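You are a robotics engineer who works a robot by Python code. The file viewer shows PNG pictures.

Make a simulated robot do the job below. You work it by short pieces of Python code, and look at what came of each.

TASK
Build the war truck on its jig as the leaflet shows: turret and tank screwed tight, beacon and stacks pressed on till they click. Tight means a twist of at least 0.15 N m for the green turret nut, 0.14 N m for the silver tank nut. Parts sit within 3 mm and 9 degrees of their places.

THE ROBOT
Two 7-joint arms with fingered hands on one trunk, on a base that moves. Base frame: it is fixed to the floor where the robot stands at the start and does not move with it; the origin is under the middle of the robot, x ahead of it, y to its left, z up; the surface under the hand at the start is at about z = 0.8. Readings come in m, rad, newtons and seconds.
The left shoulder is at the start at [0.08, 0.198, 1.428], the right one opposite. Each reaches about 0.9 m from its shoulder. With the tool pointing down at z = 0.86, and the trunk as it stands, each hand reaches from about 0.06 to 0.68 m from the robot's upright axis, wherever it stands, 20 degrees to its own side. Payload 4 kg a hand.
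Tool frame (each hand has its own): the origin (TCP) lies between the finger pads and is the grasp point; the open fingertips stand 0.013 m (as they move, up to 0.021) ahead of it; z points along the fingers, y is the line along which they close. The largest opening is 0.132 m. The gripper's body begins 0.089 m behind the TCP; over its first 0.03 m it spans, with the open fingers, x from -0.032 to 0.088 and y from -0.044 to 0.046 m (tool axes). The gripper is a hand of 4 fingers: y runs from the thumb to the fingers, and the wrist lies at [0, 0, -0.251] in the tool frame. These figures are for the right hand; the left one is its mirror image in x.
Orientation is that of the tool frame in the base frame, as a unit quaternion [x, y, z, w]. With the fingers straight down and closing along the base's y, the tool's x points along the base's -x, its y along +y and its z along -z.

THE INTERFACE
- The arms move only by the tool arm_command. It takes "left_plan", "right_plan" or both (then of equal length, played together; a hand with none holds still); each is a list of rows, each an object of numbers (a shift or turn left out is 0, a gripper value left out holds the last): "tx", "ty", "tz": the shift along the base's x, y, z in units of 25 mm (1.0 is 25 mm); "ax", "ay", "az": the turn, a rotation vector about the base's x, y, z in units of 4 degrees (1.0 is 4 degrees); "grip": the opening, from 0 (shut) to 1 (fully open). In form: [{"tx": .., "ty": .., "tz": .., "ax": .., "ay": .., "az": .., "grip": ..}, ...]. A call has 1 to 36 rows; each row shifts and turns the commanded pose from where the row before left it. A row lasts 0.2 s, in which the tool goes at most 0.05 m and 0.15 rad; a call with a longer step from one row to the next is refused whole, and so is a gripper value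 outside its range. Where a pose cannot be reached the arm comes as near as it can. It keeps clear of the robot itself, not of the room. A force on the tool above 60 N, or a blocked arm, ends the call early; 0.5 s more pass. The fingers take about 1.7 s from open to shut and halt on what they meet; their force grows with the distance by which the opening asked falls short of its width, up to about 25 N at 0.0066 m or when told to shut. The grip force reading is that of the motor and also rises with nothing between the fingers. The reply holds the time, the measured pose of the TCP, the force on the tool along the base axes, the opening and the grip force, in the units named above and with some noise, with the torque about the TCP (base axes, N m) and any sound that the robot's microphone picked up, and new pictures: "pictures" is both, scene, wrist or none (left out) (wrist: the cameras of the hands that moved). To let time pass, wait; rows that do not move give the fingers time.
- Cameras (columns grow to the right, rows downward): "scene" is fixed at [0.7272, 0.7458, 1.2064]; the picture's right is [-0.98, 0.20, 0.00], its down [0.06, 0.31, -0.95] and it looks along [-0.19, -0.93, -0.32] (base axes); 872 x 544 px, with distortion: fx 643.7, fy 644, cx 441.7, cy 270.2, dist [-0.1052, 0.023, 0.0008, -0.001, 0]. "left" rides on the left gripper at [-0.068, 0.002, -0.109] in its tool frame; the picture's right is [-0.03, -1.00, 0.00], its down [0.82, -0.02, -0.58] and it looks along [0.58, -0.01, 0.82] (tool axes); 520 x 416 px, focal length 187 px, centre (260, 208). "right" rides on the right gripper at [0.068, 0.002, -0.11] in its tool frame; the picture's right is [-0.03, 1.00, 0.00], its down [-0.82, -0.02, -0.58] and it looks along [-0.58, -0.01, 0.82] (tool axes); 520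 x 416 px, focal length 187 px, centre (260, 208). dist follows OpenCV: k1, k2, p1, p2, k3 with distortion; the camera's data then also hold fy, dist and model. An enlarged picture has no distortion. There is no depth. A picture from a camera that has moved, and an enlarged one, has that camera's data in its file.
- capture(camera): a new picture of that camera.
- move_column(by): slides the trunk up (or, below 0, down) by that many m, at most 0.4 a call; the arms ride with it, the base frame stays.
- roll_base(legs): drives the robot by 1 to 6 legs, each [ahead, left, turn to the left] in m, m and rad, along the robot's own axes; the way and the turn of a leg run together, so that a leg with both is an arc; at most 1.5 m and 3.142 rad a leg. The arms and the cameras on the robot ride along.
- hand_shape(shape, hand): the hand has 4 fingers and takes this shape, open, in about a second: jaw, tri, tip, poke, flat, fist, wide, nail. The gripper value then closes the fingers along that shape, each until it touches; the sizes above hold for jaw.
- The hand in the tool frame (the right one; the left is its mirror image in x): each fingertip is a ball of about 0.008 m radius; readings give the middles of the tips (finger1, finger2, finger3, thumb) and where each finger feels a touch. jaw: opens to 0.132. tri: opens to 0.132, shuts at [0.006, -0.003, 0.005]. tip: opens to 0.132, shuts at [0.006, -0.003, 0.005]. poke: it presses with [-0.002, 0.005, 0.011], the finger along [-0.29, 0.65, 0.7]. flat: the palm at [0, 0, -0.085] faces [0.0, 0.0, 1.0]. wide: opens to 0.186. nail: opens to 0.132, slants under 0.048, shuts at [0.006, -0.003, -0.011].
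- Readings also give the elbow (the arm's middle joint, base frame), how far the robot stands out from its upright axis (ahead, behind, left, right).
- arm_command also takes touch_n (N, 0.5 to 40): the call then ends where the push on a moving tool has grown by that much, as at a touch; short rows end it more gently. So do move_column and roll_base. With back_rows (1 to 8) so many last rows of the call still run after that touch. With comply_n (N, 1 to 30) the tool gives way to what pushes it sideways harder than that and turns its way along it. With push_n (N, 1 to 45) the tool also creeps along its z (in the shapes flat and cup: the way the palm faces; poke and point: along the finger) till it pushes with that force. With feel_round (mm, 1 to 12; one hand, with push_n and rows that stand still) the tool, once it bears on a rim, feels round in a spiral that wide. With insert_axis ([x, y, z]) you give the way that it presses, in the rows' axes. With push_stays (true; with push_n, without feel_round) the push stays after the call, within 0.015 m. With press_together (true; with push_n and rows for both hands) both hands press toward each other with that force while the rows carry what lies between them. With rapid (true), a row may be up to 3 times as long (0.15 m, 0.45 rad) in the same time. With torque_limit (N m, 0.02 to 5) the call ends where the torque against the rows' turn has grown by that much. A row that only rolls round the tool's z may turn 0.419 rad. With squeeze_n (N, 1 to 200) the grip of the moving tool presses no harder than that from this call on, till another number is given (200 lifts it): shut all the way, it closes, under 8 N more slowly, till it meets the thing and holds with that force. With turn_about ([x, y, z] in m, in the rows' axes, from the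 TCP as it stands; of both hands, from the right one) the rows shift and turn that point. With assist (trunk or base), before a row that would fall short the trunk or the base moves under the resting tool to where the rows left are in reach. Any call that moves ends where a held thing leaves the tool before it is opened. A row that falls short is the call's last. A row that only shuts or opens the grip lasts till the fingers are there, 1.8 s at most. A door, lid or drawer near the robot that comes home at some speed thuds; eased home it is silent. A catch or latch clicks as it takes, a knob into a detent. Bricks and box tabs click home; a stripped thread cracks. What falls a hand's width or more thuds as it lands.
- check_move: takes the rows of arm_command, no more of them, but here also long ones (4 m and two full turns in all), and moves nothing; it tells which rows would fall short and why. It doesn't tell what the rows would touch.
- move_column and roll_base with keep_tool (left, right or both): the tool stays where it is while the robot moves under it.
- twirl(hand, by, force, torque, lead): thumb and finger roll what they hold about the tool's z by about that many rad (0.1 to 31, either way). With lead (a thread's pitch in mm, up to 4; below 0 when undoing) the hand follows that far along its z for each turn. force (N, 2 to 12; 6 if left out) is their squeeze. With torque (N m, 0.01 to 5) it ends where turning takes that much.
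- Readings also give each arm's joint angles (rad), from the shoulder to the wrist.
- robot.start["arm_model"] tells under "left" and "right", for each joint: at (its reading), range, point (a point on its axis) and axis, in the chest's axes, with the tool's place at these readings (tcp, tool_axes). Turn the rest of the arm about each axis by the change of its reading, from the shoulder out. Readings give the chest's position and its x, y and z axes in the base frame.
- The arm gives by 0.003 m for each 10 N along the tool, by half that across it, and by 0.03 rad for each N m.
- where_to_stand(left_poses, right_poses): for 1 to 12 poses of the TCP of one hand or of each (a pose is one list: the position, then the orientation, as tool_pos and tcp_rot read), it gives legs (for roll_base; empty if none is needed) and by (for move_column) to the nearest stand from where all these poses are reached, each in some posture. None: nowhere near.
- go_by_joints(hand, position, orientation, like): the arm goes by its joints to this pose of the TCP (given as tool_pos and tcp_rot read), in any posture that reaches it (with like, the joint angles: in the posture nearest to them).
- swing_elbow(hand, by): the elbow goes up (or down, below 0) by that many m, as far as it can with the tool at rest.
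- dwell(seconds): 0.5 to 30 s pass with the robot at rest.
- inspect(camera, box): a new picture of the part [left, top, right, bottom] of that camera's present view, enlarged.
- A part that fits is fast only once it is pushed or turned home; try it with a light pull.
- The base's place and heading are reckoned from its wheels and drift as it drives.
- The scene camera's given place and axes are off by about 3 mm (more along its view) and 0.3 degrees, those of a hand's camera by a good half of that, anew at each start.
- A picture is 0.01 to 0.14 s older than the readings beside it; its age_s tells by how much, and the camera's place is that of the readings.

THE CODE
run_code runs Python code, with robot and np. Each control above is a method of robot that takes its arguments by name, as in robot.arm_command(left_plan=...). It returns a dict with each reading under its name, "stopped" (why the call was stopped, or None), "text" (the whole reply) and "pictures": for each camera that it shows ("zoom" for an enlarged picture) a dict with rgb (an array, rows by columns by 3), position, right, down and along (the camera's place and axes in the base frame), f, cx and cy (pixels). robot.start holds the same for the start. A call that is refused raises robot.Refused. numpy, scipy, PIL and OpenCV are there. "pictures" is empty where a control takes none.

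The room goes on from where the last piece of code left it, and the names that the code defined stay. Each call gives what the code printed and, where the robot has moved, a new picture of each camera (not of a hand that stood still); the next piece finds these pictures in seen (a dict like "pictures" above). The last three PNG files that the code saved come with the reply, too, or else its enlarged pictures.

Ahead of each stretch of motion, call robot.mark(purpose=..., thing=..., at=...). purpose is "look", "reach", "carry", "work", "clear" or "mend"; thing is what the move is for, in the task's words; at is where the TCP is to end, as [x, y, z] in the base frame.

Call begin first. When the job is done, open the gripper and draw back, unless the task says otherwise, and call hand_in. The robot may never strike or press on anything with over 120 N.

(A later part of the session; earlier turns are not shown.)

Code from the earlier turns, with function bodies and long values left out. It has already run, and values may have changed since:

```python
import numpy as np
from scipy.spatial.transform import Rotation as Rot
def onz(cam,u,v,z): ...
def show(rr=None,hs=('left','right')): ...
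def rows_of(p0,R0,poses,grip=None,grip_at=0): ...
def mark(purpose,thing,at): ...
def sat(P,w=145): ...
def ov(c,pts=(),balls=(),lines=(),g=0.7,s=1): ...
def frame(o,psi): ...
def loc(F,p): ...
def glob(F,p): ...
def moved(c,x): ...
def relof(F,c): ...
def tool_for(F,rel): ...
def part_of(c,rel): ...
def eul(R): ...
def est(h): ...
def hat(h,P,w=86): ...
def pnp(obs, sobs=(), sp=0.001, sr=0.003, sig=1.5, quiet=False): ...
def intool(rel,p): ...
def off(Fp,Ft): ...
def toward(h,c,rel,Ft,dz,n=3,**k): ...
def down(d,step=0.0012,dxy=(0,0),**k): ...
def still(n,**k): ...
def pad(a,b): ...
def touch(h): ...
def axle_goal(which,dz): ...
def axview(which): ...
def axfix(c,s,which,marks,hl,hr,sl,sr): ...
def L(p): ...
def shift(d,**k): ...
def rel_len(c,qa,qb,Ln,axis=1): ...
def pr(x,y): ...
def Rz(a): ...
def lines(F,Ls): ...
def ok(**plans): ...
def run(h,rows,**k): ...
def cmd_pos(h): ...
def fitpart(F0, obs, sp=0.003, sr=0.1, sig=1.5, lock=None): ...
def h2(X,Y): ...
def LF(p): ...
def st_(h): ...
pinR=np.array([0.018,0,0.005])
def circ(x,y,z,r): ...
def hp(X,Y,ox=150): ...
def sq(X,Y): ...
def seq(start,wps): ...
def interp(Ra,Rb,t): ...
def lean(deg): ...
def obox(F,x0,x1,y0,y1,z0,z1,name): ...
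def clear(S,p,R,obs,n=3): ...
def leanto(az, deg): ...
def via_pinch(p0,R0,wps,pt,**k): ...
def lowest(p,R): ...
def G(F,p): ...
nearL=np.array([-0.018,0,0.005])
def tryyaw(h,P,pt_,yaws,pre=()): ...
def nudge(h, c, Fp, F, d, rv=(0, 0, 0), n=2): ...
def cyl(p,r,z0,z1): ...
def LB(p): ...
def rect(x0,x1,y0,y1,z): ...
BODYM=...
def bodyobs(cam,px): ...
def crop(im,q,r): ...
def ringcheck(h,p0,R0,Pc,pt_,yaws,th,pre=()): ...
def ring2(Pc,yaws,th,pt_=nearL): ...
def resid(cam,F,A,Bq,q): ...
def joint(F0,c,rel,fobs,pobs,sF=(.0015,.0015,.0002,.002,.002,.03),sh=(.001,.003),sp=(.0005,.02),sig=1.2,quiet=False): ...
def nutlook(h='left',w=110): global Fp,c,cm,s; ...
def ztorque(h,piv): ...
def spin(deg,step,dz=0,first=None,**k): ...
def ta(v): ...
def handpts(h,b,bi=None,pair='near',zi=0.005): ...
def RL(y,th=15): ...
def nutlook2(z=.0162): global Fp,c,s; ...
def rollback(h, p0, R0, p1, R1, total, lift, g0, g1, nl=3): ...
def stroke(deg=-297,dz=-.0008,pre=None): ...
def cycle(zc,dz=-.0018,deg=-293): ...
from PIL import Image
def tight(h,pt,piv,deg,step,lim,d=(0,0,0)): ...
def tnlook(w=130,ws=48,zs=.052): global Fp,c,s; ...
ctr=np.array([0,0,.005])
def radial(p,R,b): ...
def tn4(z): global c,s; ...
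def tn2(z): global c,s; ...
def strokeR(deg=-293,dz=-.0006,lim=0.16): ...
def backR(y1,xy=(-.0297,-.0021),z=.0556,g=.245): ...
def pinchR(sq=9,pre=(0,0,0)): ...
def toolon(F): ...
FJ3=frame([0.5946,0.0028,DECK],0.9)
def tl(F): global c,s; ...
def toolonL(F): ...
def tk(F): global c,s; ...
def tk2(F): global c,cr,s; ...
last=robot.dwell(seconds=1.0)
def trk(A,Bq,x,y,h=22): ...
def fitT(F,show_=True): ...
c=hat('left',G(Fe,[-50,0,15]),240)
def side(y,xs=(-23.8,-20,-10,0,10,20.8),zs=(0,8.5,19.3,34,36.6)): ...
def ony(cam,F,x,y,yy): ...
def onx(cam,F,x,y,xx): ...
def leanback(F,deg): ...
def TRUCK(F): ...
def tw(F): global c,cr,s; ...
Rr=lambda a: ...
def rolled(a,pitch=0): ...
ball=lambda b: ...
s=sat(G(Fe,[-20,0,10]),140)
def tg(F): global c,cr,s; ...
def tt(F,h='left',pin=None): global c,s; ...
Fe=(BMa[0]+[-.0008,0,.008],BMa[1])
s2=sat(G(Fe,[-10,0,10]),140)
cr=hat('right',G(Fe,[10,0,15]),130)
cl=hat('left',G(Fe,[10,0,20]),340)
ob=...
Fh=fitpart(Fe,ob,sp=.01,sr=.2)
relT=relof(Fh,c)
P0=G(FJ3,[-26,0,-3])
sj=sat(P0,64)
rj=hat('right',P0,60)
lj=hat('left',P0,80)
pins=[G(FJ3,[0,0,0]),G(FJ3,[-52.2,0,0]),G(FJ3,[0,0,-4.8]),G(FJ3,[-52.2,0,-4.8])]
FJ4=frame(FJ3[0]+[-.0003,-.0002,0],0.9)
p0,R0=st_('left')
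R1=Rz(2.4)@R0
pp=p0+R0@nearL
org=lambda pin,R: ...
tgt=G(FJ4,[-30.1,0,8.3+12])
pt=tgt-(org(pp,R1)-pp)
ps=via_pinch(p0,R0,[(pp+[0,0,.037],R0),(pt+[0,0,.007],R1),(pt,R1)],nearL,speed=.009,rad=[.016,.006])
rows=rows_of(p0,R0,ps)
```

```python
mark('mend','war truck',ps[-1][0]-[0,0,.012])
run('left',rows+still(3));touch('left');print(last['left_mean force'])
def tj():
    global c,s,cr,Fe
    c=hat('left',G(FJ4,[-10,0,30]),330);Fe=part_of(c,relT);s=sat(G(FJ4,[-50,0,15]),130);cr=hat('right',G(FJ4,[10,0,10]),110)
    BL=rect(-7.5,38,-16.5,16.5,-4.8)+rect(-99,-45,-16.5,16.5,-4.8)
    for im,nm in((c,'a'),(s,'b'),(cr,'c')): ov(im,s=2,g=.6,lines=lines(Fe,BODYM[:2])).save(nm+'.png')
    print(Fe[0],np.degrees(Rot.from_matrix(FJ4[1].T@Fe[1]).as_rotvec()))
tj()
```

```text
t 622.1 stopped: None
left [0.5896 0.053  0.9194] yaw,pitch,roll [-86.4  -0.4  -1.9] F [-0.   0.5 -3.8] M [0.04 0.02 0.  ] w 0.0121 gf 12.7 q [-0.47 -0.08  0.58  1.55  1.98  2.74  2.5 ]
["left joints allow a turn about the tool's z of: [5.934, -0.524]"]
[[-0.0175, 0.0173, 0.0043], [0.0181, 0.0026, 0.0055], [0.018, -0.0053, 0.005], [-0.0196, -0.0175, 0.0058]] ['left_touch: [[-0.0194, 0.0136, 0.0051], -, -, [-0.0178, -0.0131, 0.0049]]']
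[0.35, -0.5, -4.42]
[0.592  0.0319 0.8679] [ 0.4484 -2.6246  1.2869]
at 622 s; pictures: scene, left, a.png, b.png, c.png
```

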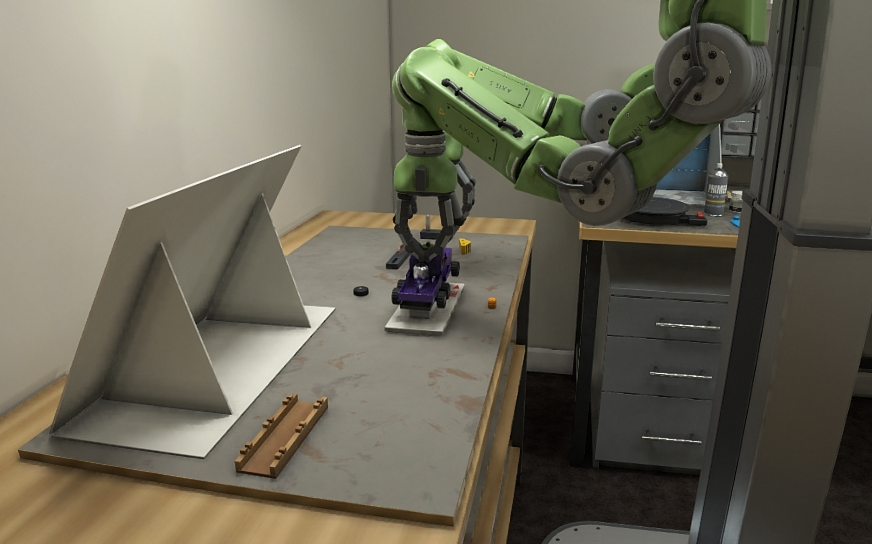

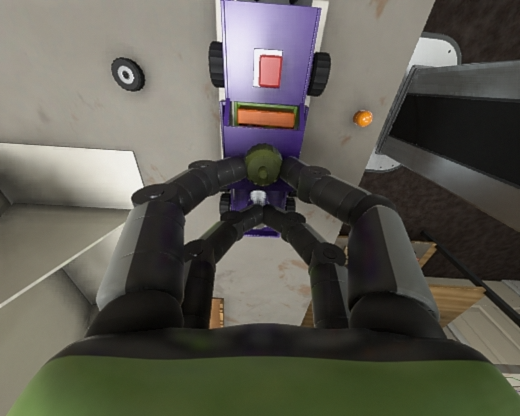

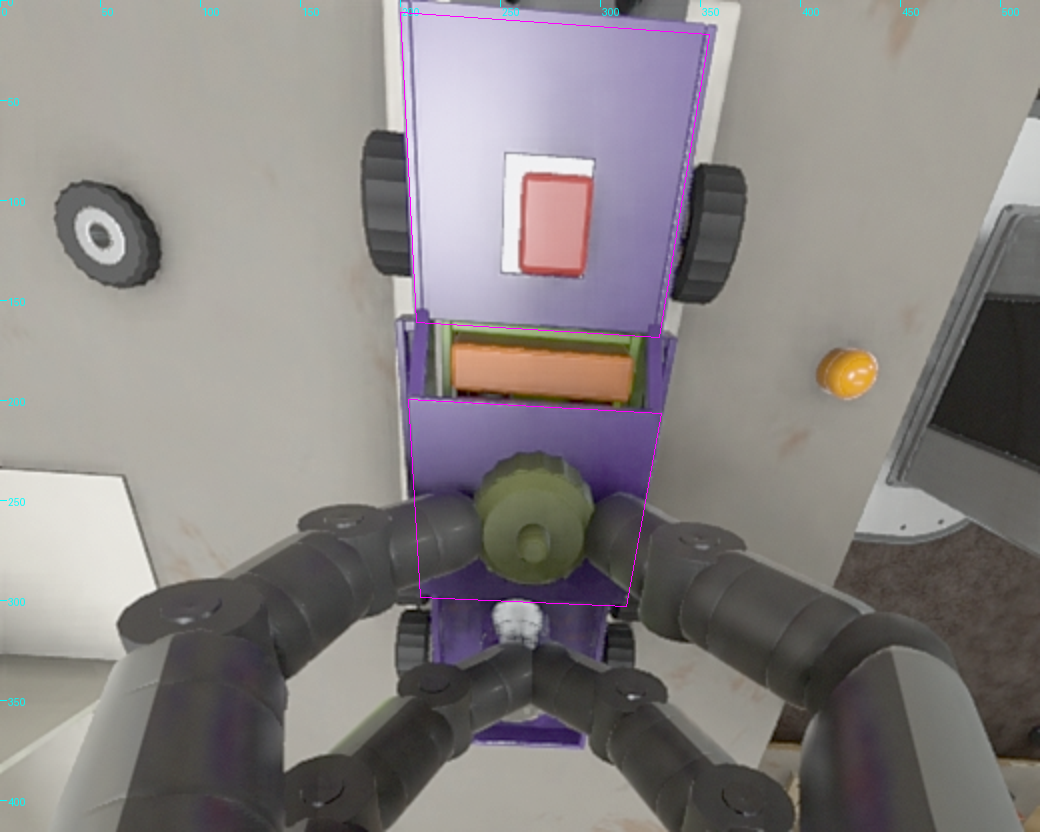

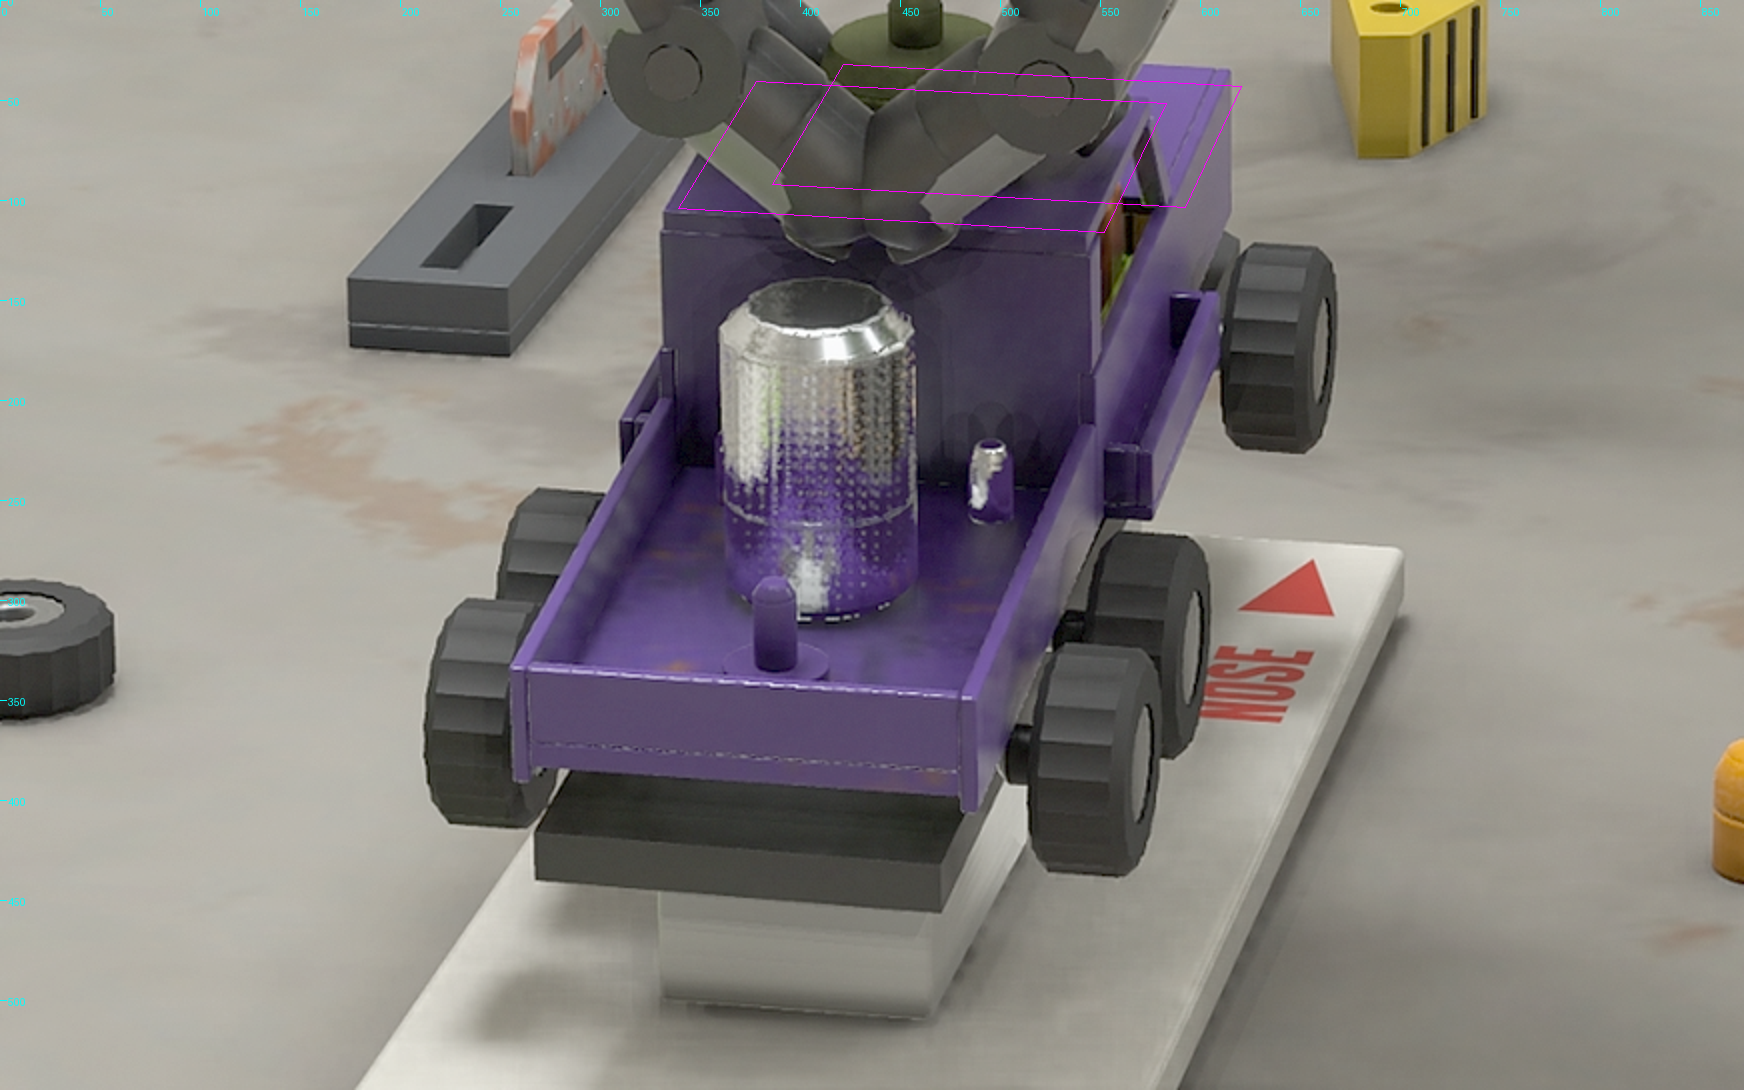

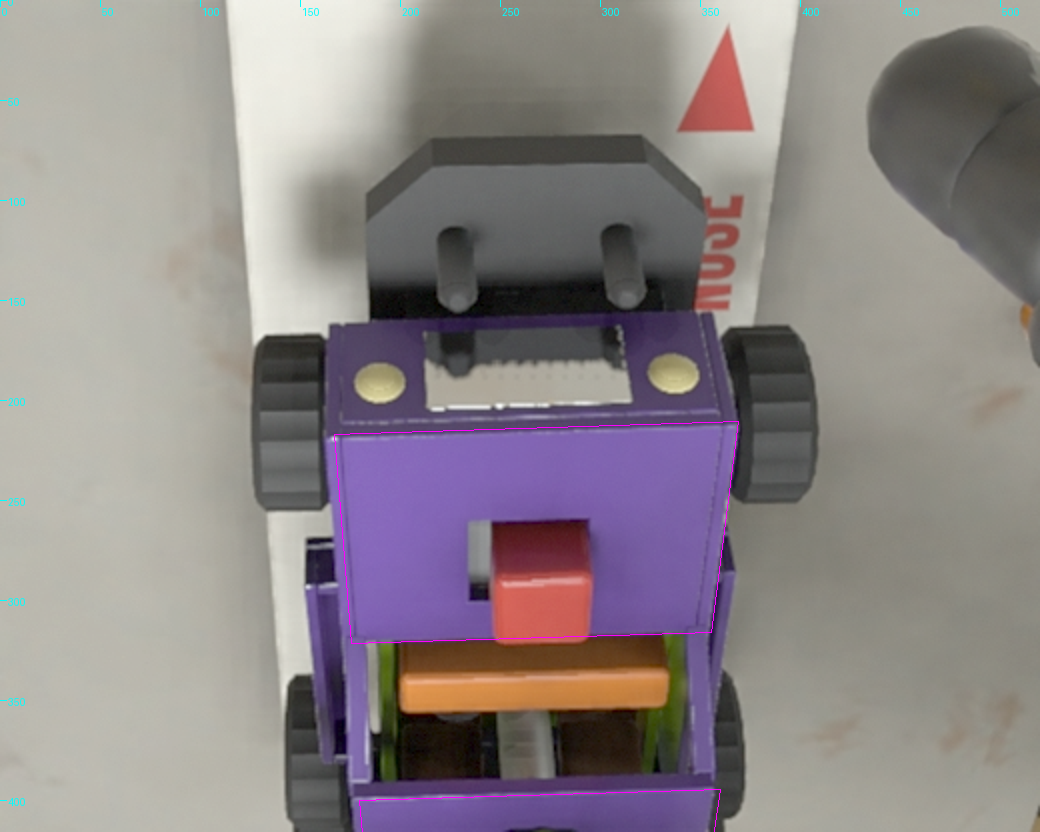

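```python
def raw(cz,x,y,f0=187.):   # zoom pixel -> normalised ray in camera axes
    return np.array([(x-cz['cx'])/cz['f'],(y-cz['cy'])/cz['f']])
print('N corner then',raw(rj,397,25)*187, raw(rj,461,25)*187,'now',raw(cr,365,155)*187,'plate edges',raw(rj,28,100)*187,raw(cr,132,250)*187)
xj=pnp([(rj,[(G(FJ4,[0,0,0]),(261.5,123.5)),(G(FJ4,[-52.2,0,0]),(254,314))])],sp=.002,sr=.004)
rjm=moved(rj,xj)
def withpose(cz,ref):
    d=dict(cz)
    for k in('position','right','down','along','tp','tR'): d[k]=ref[k]
    return d
crm=withpose(cr,rjm)
print('N then',onz(rjm,461,25,.8226),'now',onz(crm,365,155,.8226))
CHO=lambda cam,px:[(cam,k,None,q) for k,q in zip([(54.6,10.9,11.8),(54.6,-10.9,11.8),(67,14,0),(67,-14,0),(67,14,-4.8),(67,-14,-4.8),(57.8,22.7,0),(57.8,-22.7,0)],px) if q]
TLO=lambda cam,px:[(cam,k,None,q) for k,q in zip([(-127.4,23,0),(-127.4,-23,0),(-127.4,23,-4.8),(-127.4,-23,-4.8)],px) if q]
ob=CHO(crm,[(229,150),(313.5,148),(217,84),(323,82),(216,70),(321,67.5),(183,111),(353,108)])+TLO(s,[(267,416),(470,431),(267.5,440),(470,456)])
ob+=[(c,(-30.1,0,65.1),None,(266.5,273))]
F0=(G(Fe,[30.1,-1,-8.3]),Fe[1]@Rz(-1.9))
FC=fitpart(F0,ob,sp=.004,sr=[.01,.03,.05]);off(FC,FJ4)
print('holes vs pins',(loc(FJ4,G(FC,[0,0,-4.8]))*1000).round(1),(loc(FJ4,G(FC,[-52.6,0,-4.8]))*1000).round(1),'tail',(loc(FJ4,G(FC,[-99,0,-4.8]))*1000).round(1))
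CHM=[[(x/1e3,y/1e3,z/1e3) for x,y in((67,14),(57.8,22.7),(-127.4,23),(-127.4,-23),(57.8,-22.7),(67,-14),(67,14))] for z in(0,-4.8)]
ov(crm,s=2,g=.6,lines=lines(FC,CHM)).save('a.png');ov(s,s=2,g=.6,lines=lines(FC,CHM)).save('b.png')
```

```text
N corner then [27.8157 24.8956] [35.2024 24.8956] now [35.2331 24.8007] plate edges [-14.7735  33.552 ] [-14.0721  44.9037]
pnp [ 0.8  1.3  0.1 -0.7 -0.3  0. ] res [-0.4  0.8  0.3 -0.8]
N then [0.5555 0.0005 0.8226] now [0.5555 0.0002 0.8226]
fit res [ 0.8 -0.6  0.2 -0.5 -0.7 -0.4  0.3 -0.7 -0.4  1.6 -0.1  1.8  0.7 -0.9  0.  -1.7 -1.1  0.8  1.4  3.7 -1.2 -3.5  1.4 -1.4 -3.4  4.5]
part vs place: mm [ 0.63 -0.64 15.52] deg [ 0.96 -3.5  -0.1 ]
holes vs pins [ 0.9 -0.6 10.7] [-51.6  -0.4   7.5] tail [-97.9  -0.3   4.7]
at 622 s; pictures: a.png, b.png
```

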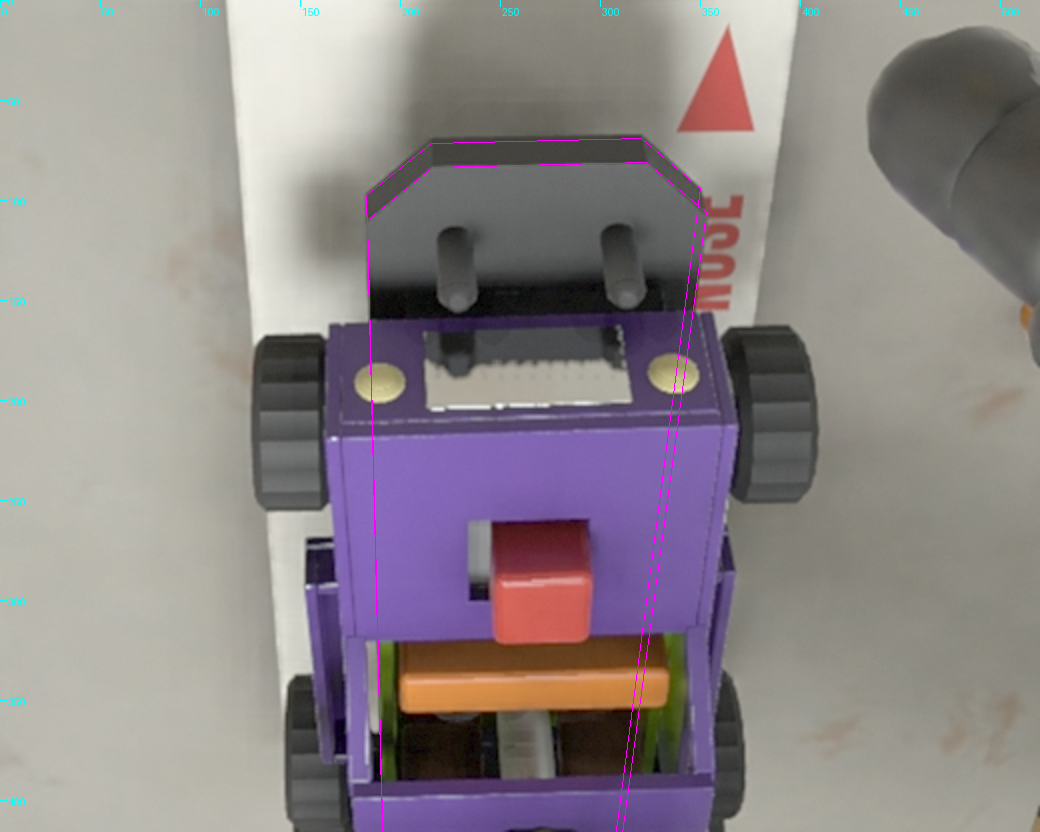

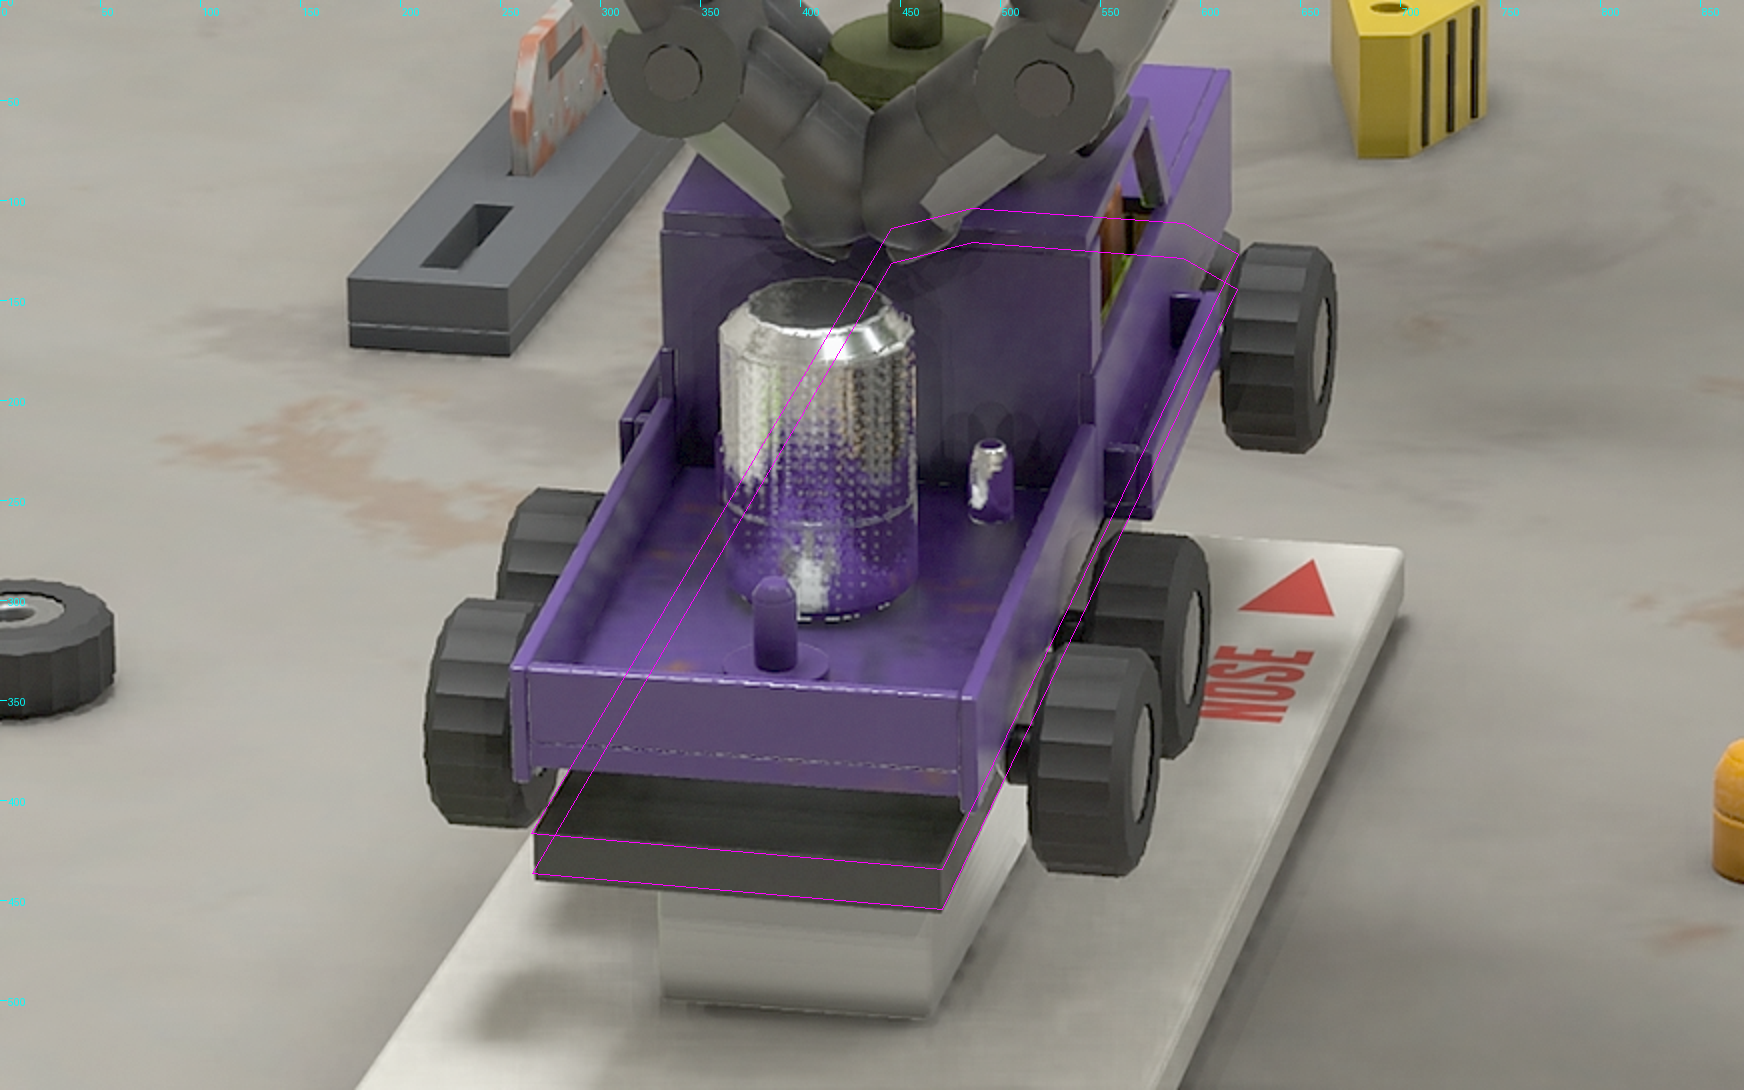

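```python
import inspect
tj()
show()
print(FC, FJ4)
print(nearL,pinR,ctr)
import linecache
ks=[k for k in linecache.cache.keys() if 'code' in k or '<' in k]
print(ks[-6:])
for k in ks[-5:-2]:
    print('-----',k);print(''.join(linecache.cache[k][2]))
```

```text
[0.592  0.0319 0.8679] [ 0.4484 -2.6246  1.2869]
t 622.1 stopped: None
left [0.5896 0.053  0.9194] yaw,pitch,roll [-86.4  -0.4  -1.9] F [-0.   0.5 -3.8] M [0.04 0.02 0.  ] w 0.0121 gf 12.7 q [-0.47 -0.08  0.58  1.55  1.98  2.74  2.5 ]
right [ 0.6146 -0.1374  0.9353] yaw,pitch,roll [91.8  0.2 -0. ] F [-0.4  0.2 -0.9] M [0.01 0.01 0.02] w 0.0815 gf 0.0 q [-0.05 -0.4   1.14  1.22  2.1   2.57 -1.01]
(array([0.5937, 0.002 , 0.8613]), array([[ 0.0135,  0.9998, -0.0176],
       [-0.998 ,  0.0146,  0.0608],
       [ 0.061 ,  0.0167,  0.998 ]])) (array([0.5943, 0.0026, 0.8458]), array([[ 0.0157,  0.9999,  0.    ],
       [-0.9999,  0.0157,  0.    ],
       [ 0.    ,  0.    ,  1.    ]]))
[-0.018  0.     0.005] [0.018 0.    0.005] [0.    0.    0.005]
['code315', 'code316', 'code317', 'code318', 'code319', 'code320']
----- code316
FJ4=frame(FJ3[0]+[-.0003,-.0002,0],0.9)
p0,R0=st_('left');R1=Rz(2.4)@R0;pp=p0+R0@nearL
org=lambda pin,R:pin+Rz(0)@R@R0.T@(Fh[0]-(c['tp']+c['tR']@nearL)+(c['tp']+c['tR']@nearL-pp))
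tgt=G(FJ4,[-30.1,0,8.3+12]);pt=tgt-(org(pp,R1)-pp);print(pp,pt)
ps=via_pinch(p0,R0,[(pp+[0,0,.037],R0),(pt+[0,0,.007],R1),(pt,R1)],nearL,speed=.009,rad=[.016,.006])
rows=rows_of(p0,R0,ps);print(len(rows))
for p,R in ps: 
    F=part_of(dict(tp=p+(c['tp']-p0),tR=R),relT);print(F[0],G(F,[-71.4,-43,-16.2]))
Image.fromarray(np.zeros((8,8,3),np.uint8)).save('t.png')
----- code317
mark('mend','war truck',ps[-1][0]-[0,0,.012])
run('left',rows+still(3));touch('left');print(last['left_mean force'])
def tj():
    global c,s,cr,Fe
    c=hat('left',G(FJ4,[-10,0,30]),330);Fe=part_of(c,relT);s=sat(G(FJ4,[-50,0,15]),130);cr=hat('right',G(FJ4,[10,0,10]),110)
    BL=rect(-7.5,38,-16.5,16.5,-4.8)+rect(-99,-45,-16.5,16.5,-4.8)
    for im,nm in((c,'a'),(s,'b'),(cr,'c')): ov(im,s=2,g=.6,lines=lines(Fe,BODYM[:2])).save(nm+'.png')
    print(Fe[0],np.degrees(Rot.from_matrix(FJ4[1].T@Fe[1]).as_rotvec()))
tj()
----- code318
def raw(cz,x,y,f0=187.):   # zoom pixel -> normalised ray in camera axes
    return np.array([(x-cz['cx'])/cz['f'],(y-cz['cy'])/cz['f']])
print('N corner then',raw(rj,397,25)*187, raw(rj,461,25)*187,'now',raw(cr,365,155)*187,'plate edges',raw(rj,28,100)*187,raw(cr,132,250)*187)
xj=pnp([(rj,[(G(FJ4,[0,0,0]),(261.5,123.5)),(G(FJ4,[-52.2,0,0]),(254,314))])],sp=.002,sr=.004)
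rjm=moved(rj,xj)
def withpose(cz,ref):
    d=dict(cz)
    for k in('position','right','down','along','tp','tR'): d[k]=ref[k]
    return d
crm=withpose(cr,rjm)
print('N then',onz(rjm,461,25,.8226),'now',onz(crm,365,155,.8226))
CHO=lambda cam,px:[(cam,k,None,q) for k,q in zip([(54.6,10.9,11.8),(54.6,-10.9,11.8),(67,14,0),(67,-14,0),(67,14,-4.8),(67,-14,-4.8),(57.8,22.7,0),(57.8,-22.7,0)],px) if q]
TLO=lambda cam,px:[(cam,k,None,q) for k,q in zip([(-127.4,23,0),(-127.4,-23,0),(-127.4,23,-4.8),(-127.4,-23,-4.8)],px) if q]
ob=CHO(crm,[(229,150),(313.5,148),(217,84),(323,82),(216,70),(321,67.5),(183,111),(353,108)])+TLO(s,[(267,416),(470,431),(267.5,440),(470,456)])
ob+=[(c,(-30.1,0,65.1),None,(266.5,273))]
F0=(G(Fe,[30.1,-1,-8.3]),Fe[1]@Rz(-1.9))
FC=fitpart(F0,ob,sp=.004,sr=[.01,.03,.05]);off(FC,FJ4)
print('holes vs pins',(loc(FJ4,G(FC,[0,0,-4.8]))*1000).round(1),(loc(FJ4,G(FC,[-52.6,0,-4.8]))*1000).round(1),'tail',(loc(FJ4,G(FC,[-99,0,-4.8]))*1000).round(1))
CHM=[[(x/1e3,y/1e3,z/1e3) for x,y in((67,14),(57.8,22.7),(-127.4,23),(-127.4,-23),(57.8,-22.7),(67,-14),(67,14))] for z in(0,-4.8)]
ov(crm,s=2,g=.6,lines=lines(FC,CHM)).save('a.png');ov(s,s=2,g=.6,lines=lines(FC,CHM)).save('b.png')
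at 622 s; pictures: a.png, b.png, c.png
```

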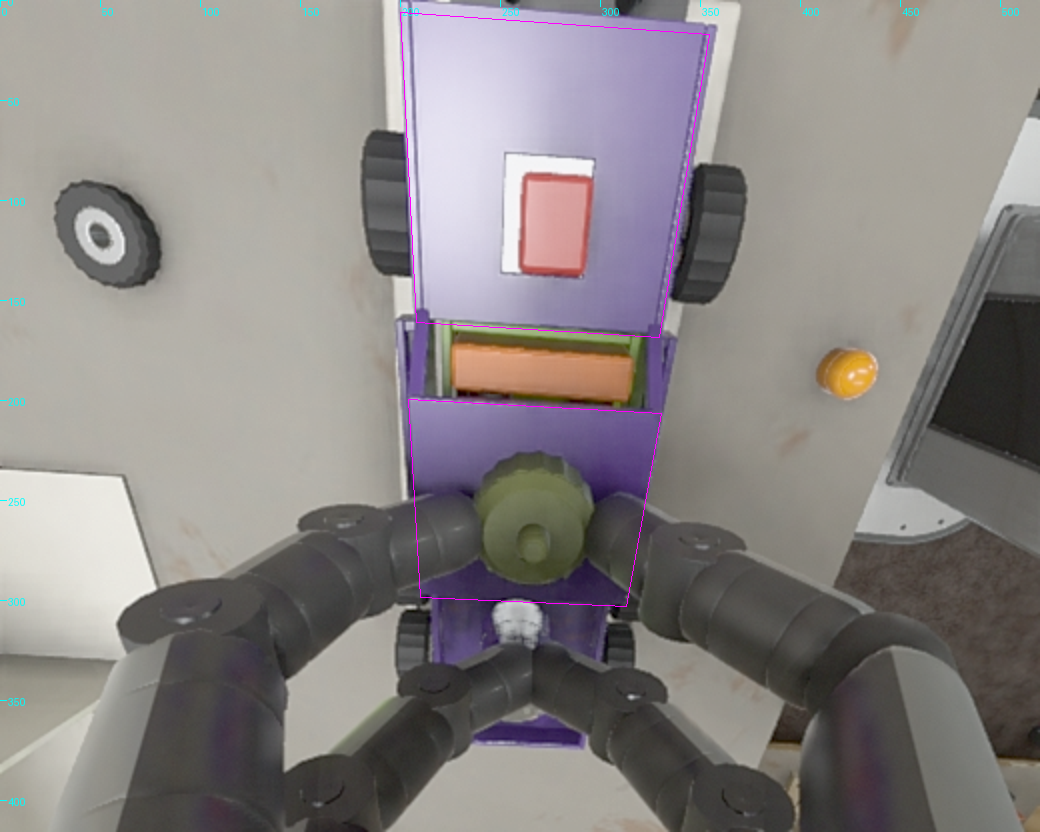

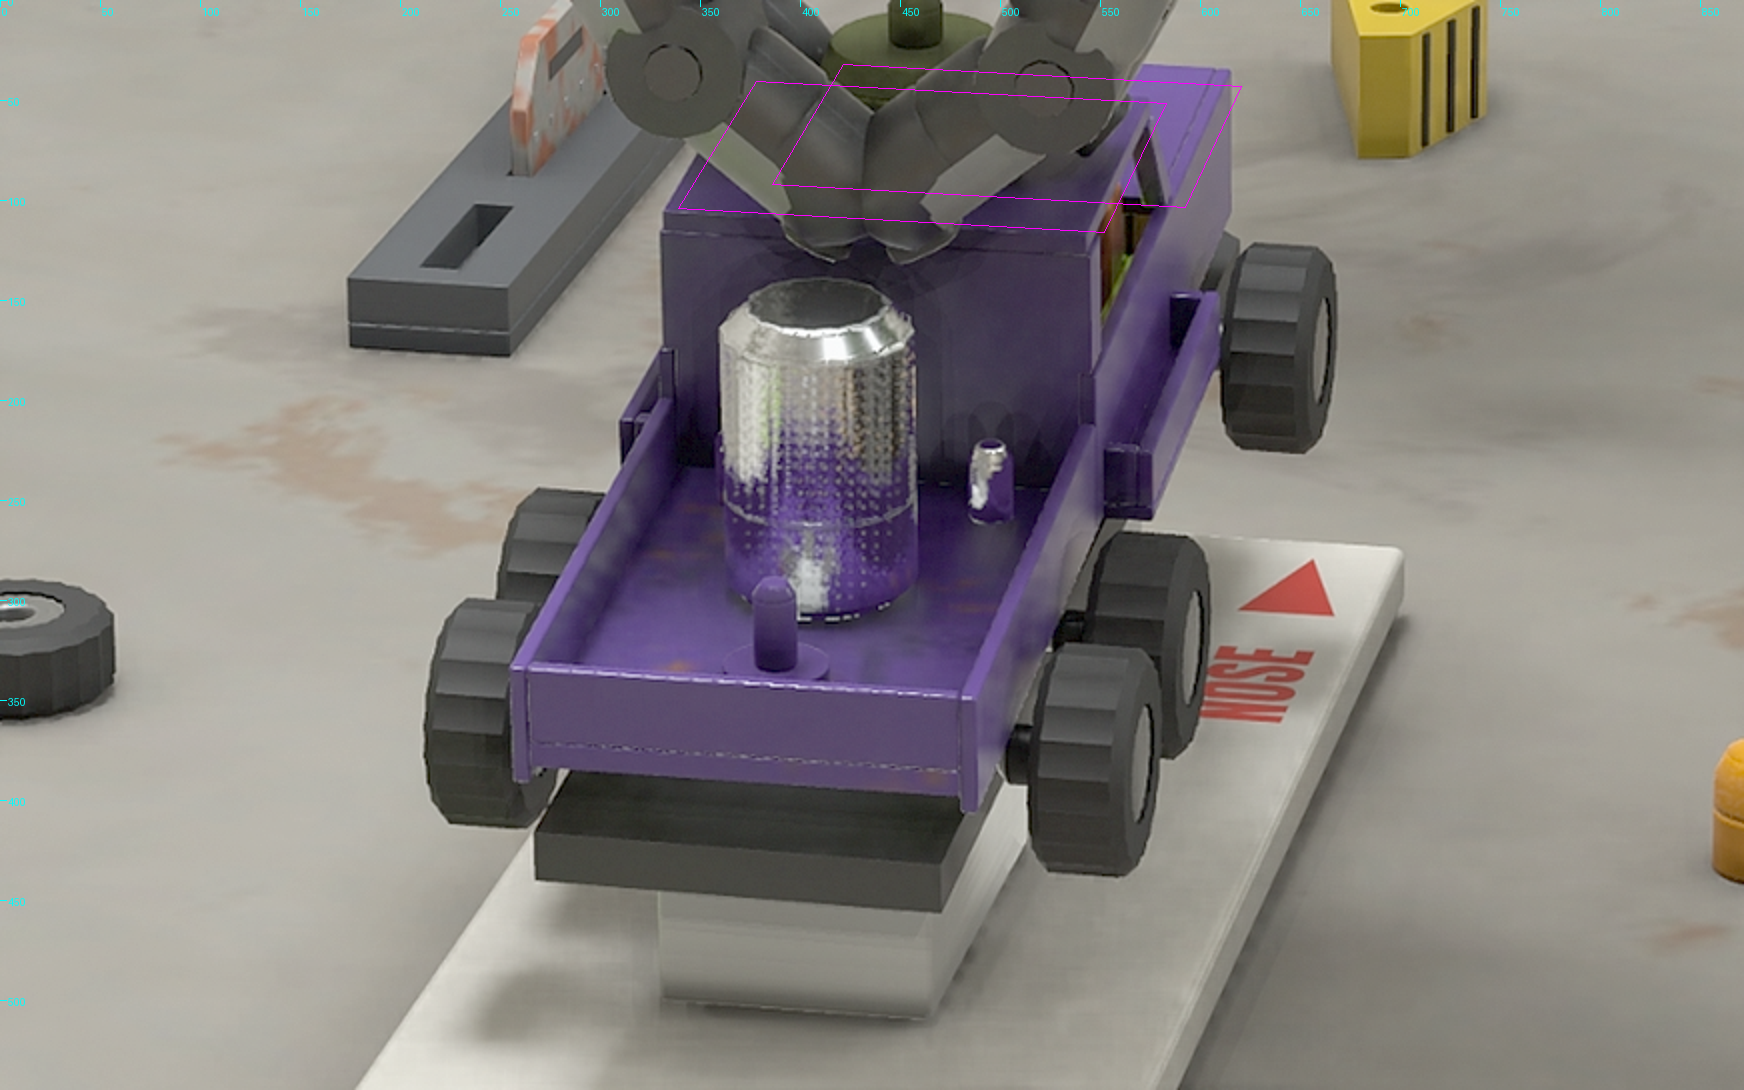

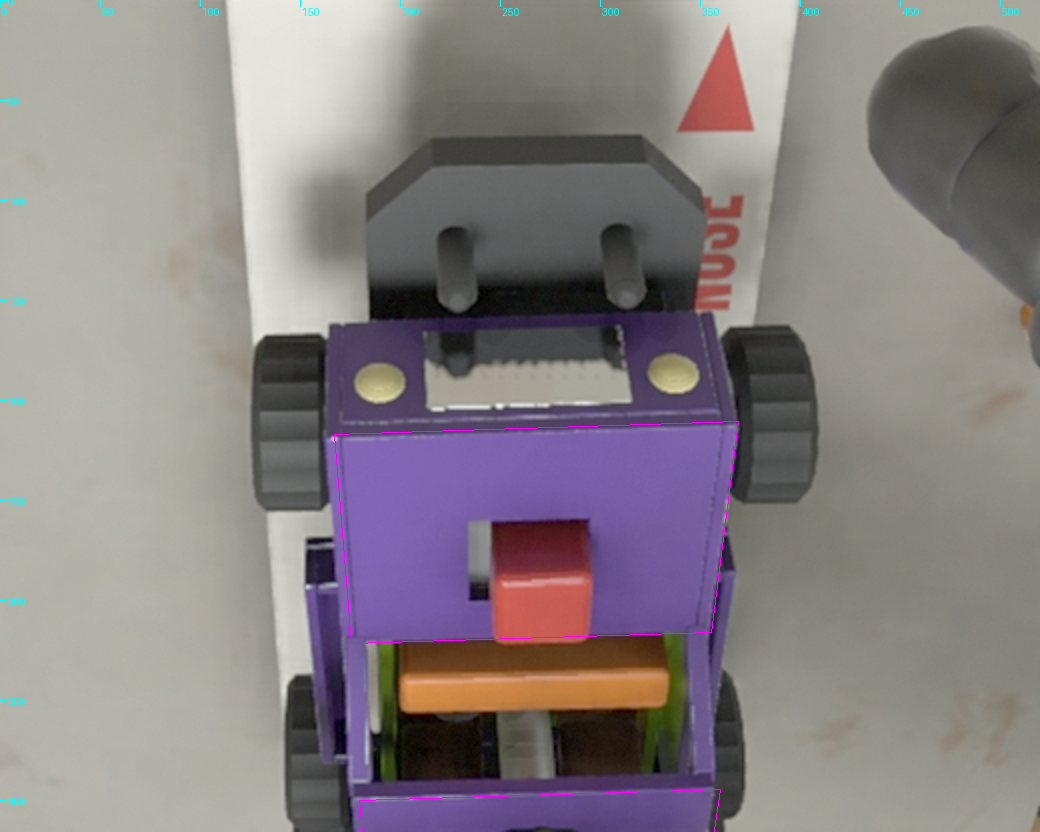

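```python
p0,R0=st_('left');d=FJ4[1]@np.array([-.0006,.0005,0])
mark('mend','war truck',p0+[0,-.003,-.0137])
rows=down(.0092,step=.0023,dxy=d[:2])
run('left',rows+still(3),touch_n=2.0);touch('left');print(last.get('left_mean force'))
tj()
crm=withpose(cr,rjm)
ov(crm,s=2,g=.6,lines=lines(FJ4,CHM)).save('c.png');ov(s,s=2,g=.6,lines=lines(FJ4,CHM)).save('b.png')
```

```text
t 623.7 stopped: None
left [0.5895 0.0548 0.9101] yaw,pitch,roll [-86.4  -0.4  -1.9] F [ 0.3 -0.1 -5. ] M [ 0.06 -0.01  0.02] w 0.0121 gf 13.0 q [-0.47 -0.06  0.53  1.57  2.03  2.7   2.54]
["left joints allow a turn about the tool's z of: [5.934, -0.524]"]
[[-0.0175, 0.0173, 0.0043], [0.0181, 0.0026, 0.0055], [0.018, -0.0053, 0.005], [-0.0196, -0.0175, 0.0058]] ['left_touch: [[-0.0188, 0.0127, 0.0052], -, -, [-0.0179, -0.0128, 0.0048]]']
[-0.14, -0.02, -4.4]
[0.5926 0.0337 0.8589] [ 0.4224 -2.6063  1.289 ]
at 624 s; pictures: scene, left, a.png, c.png, b.png
```

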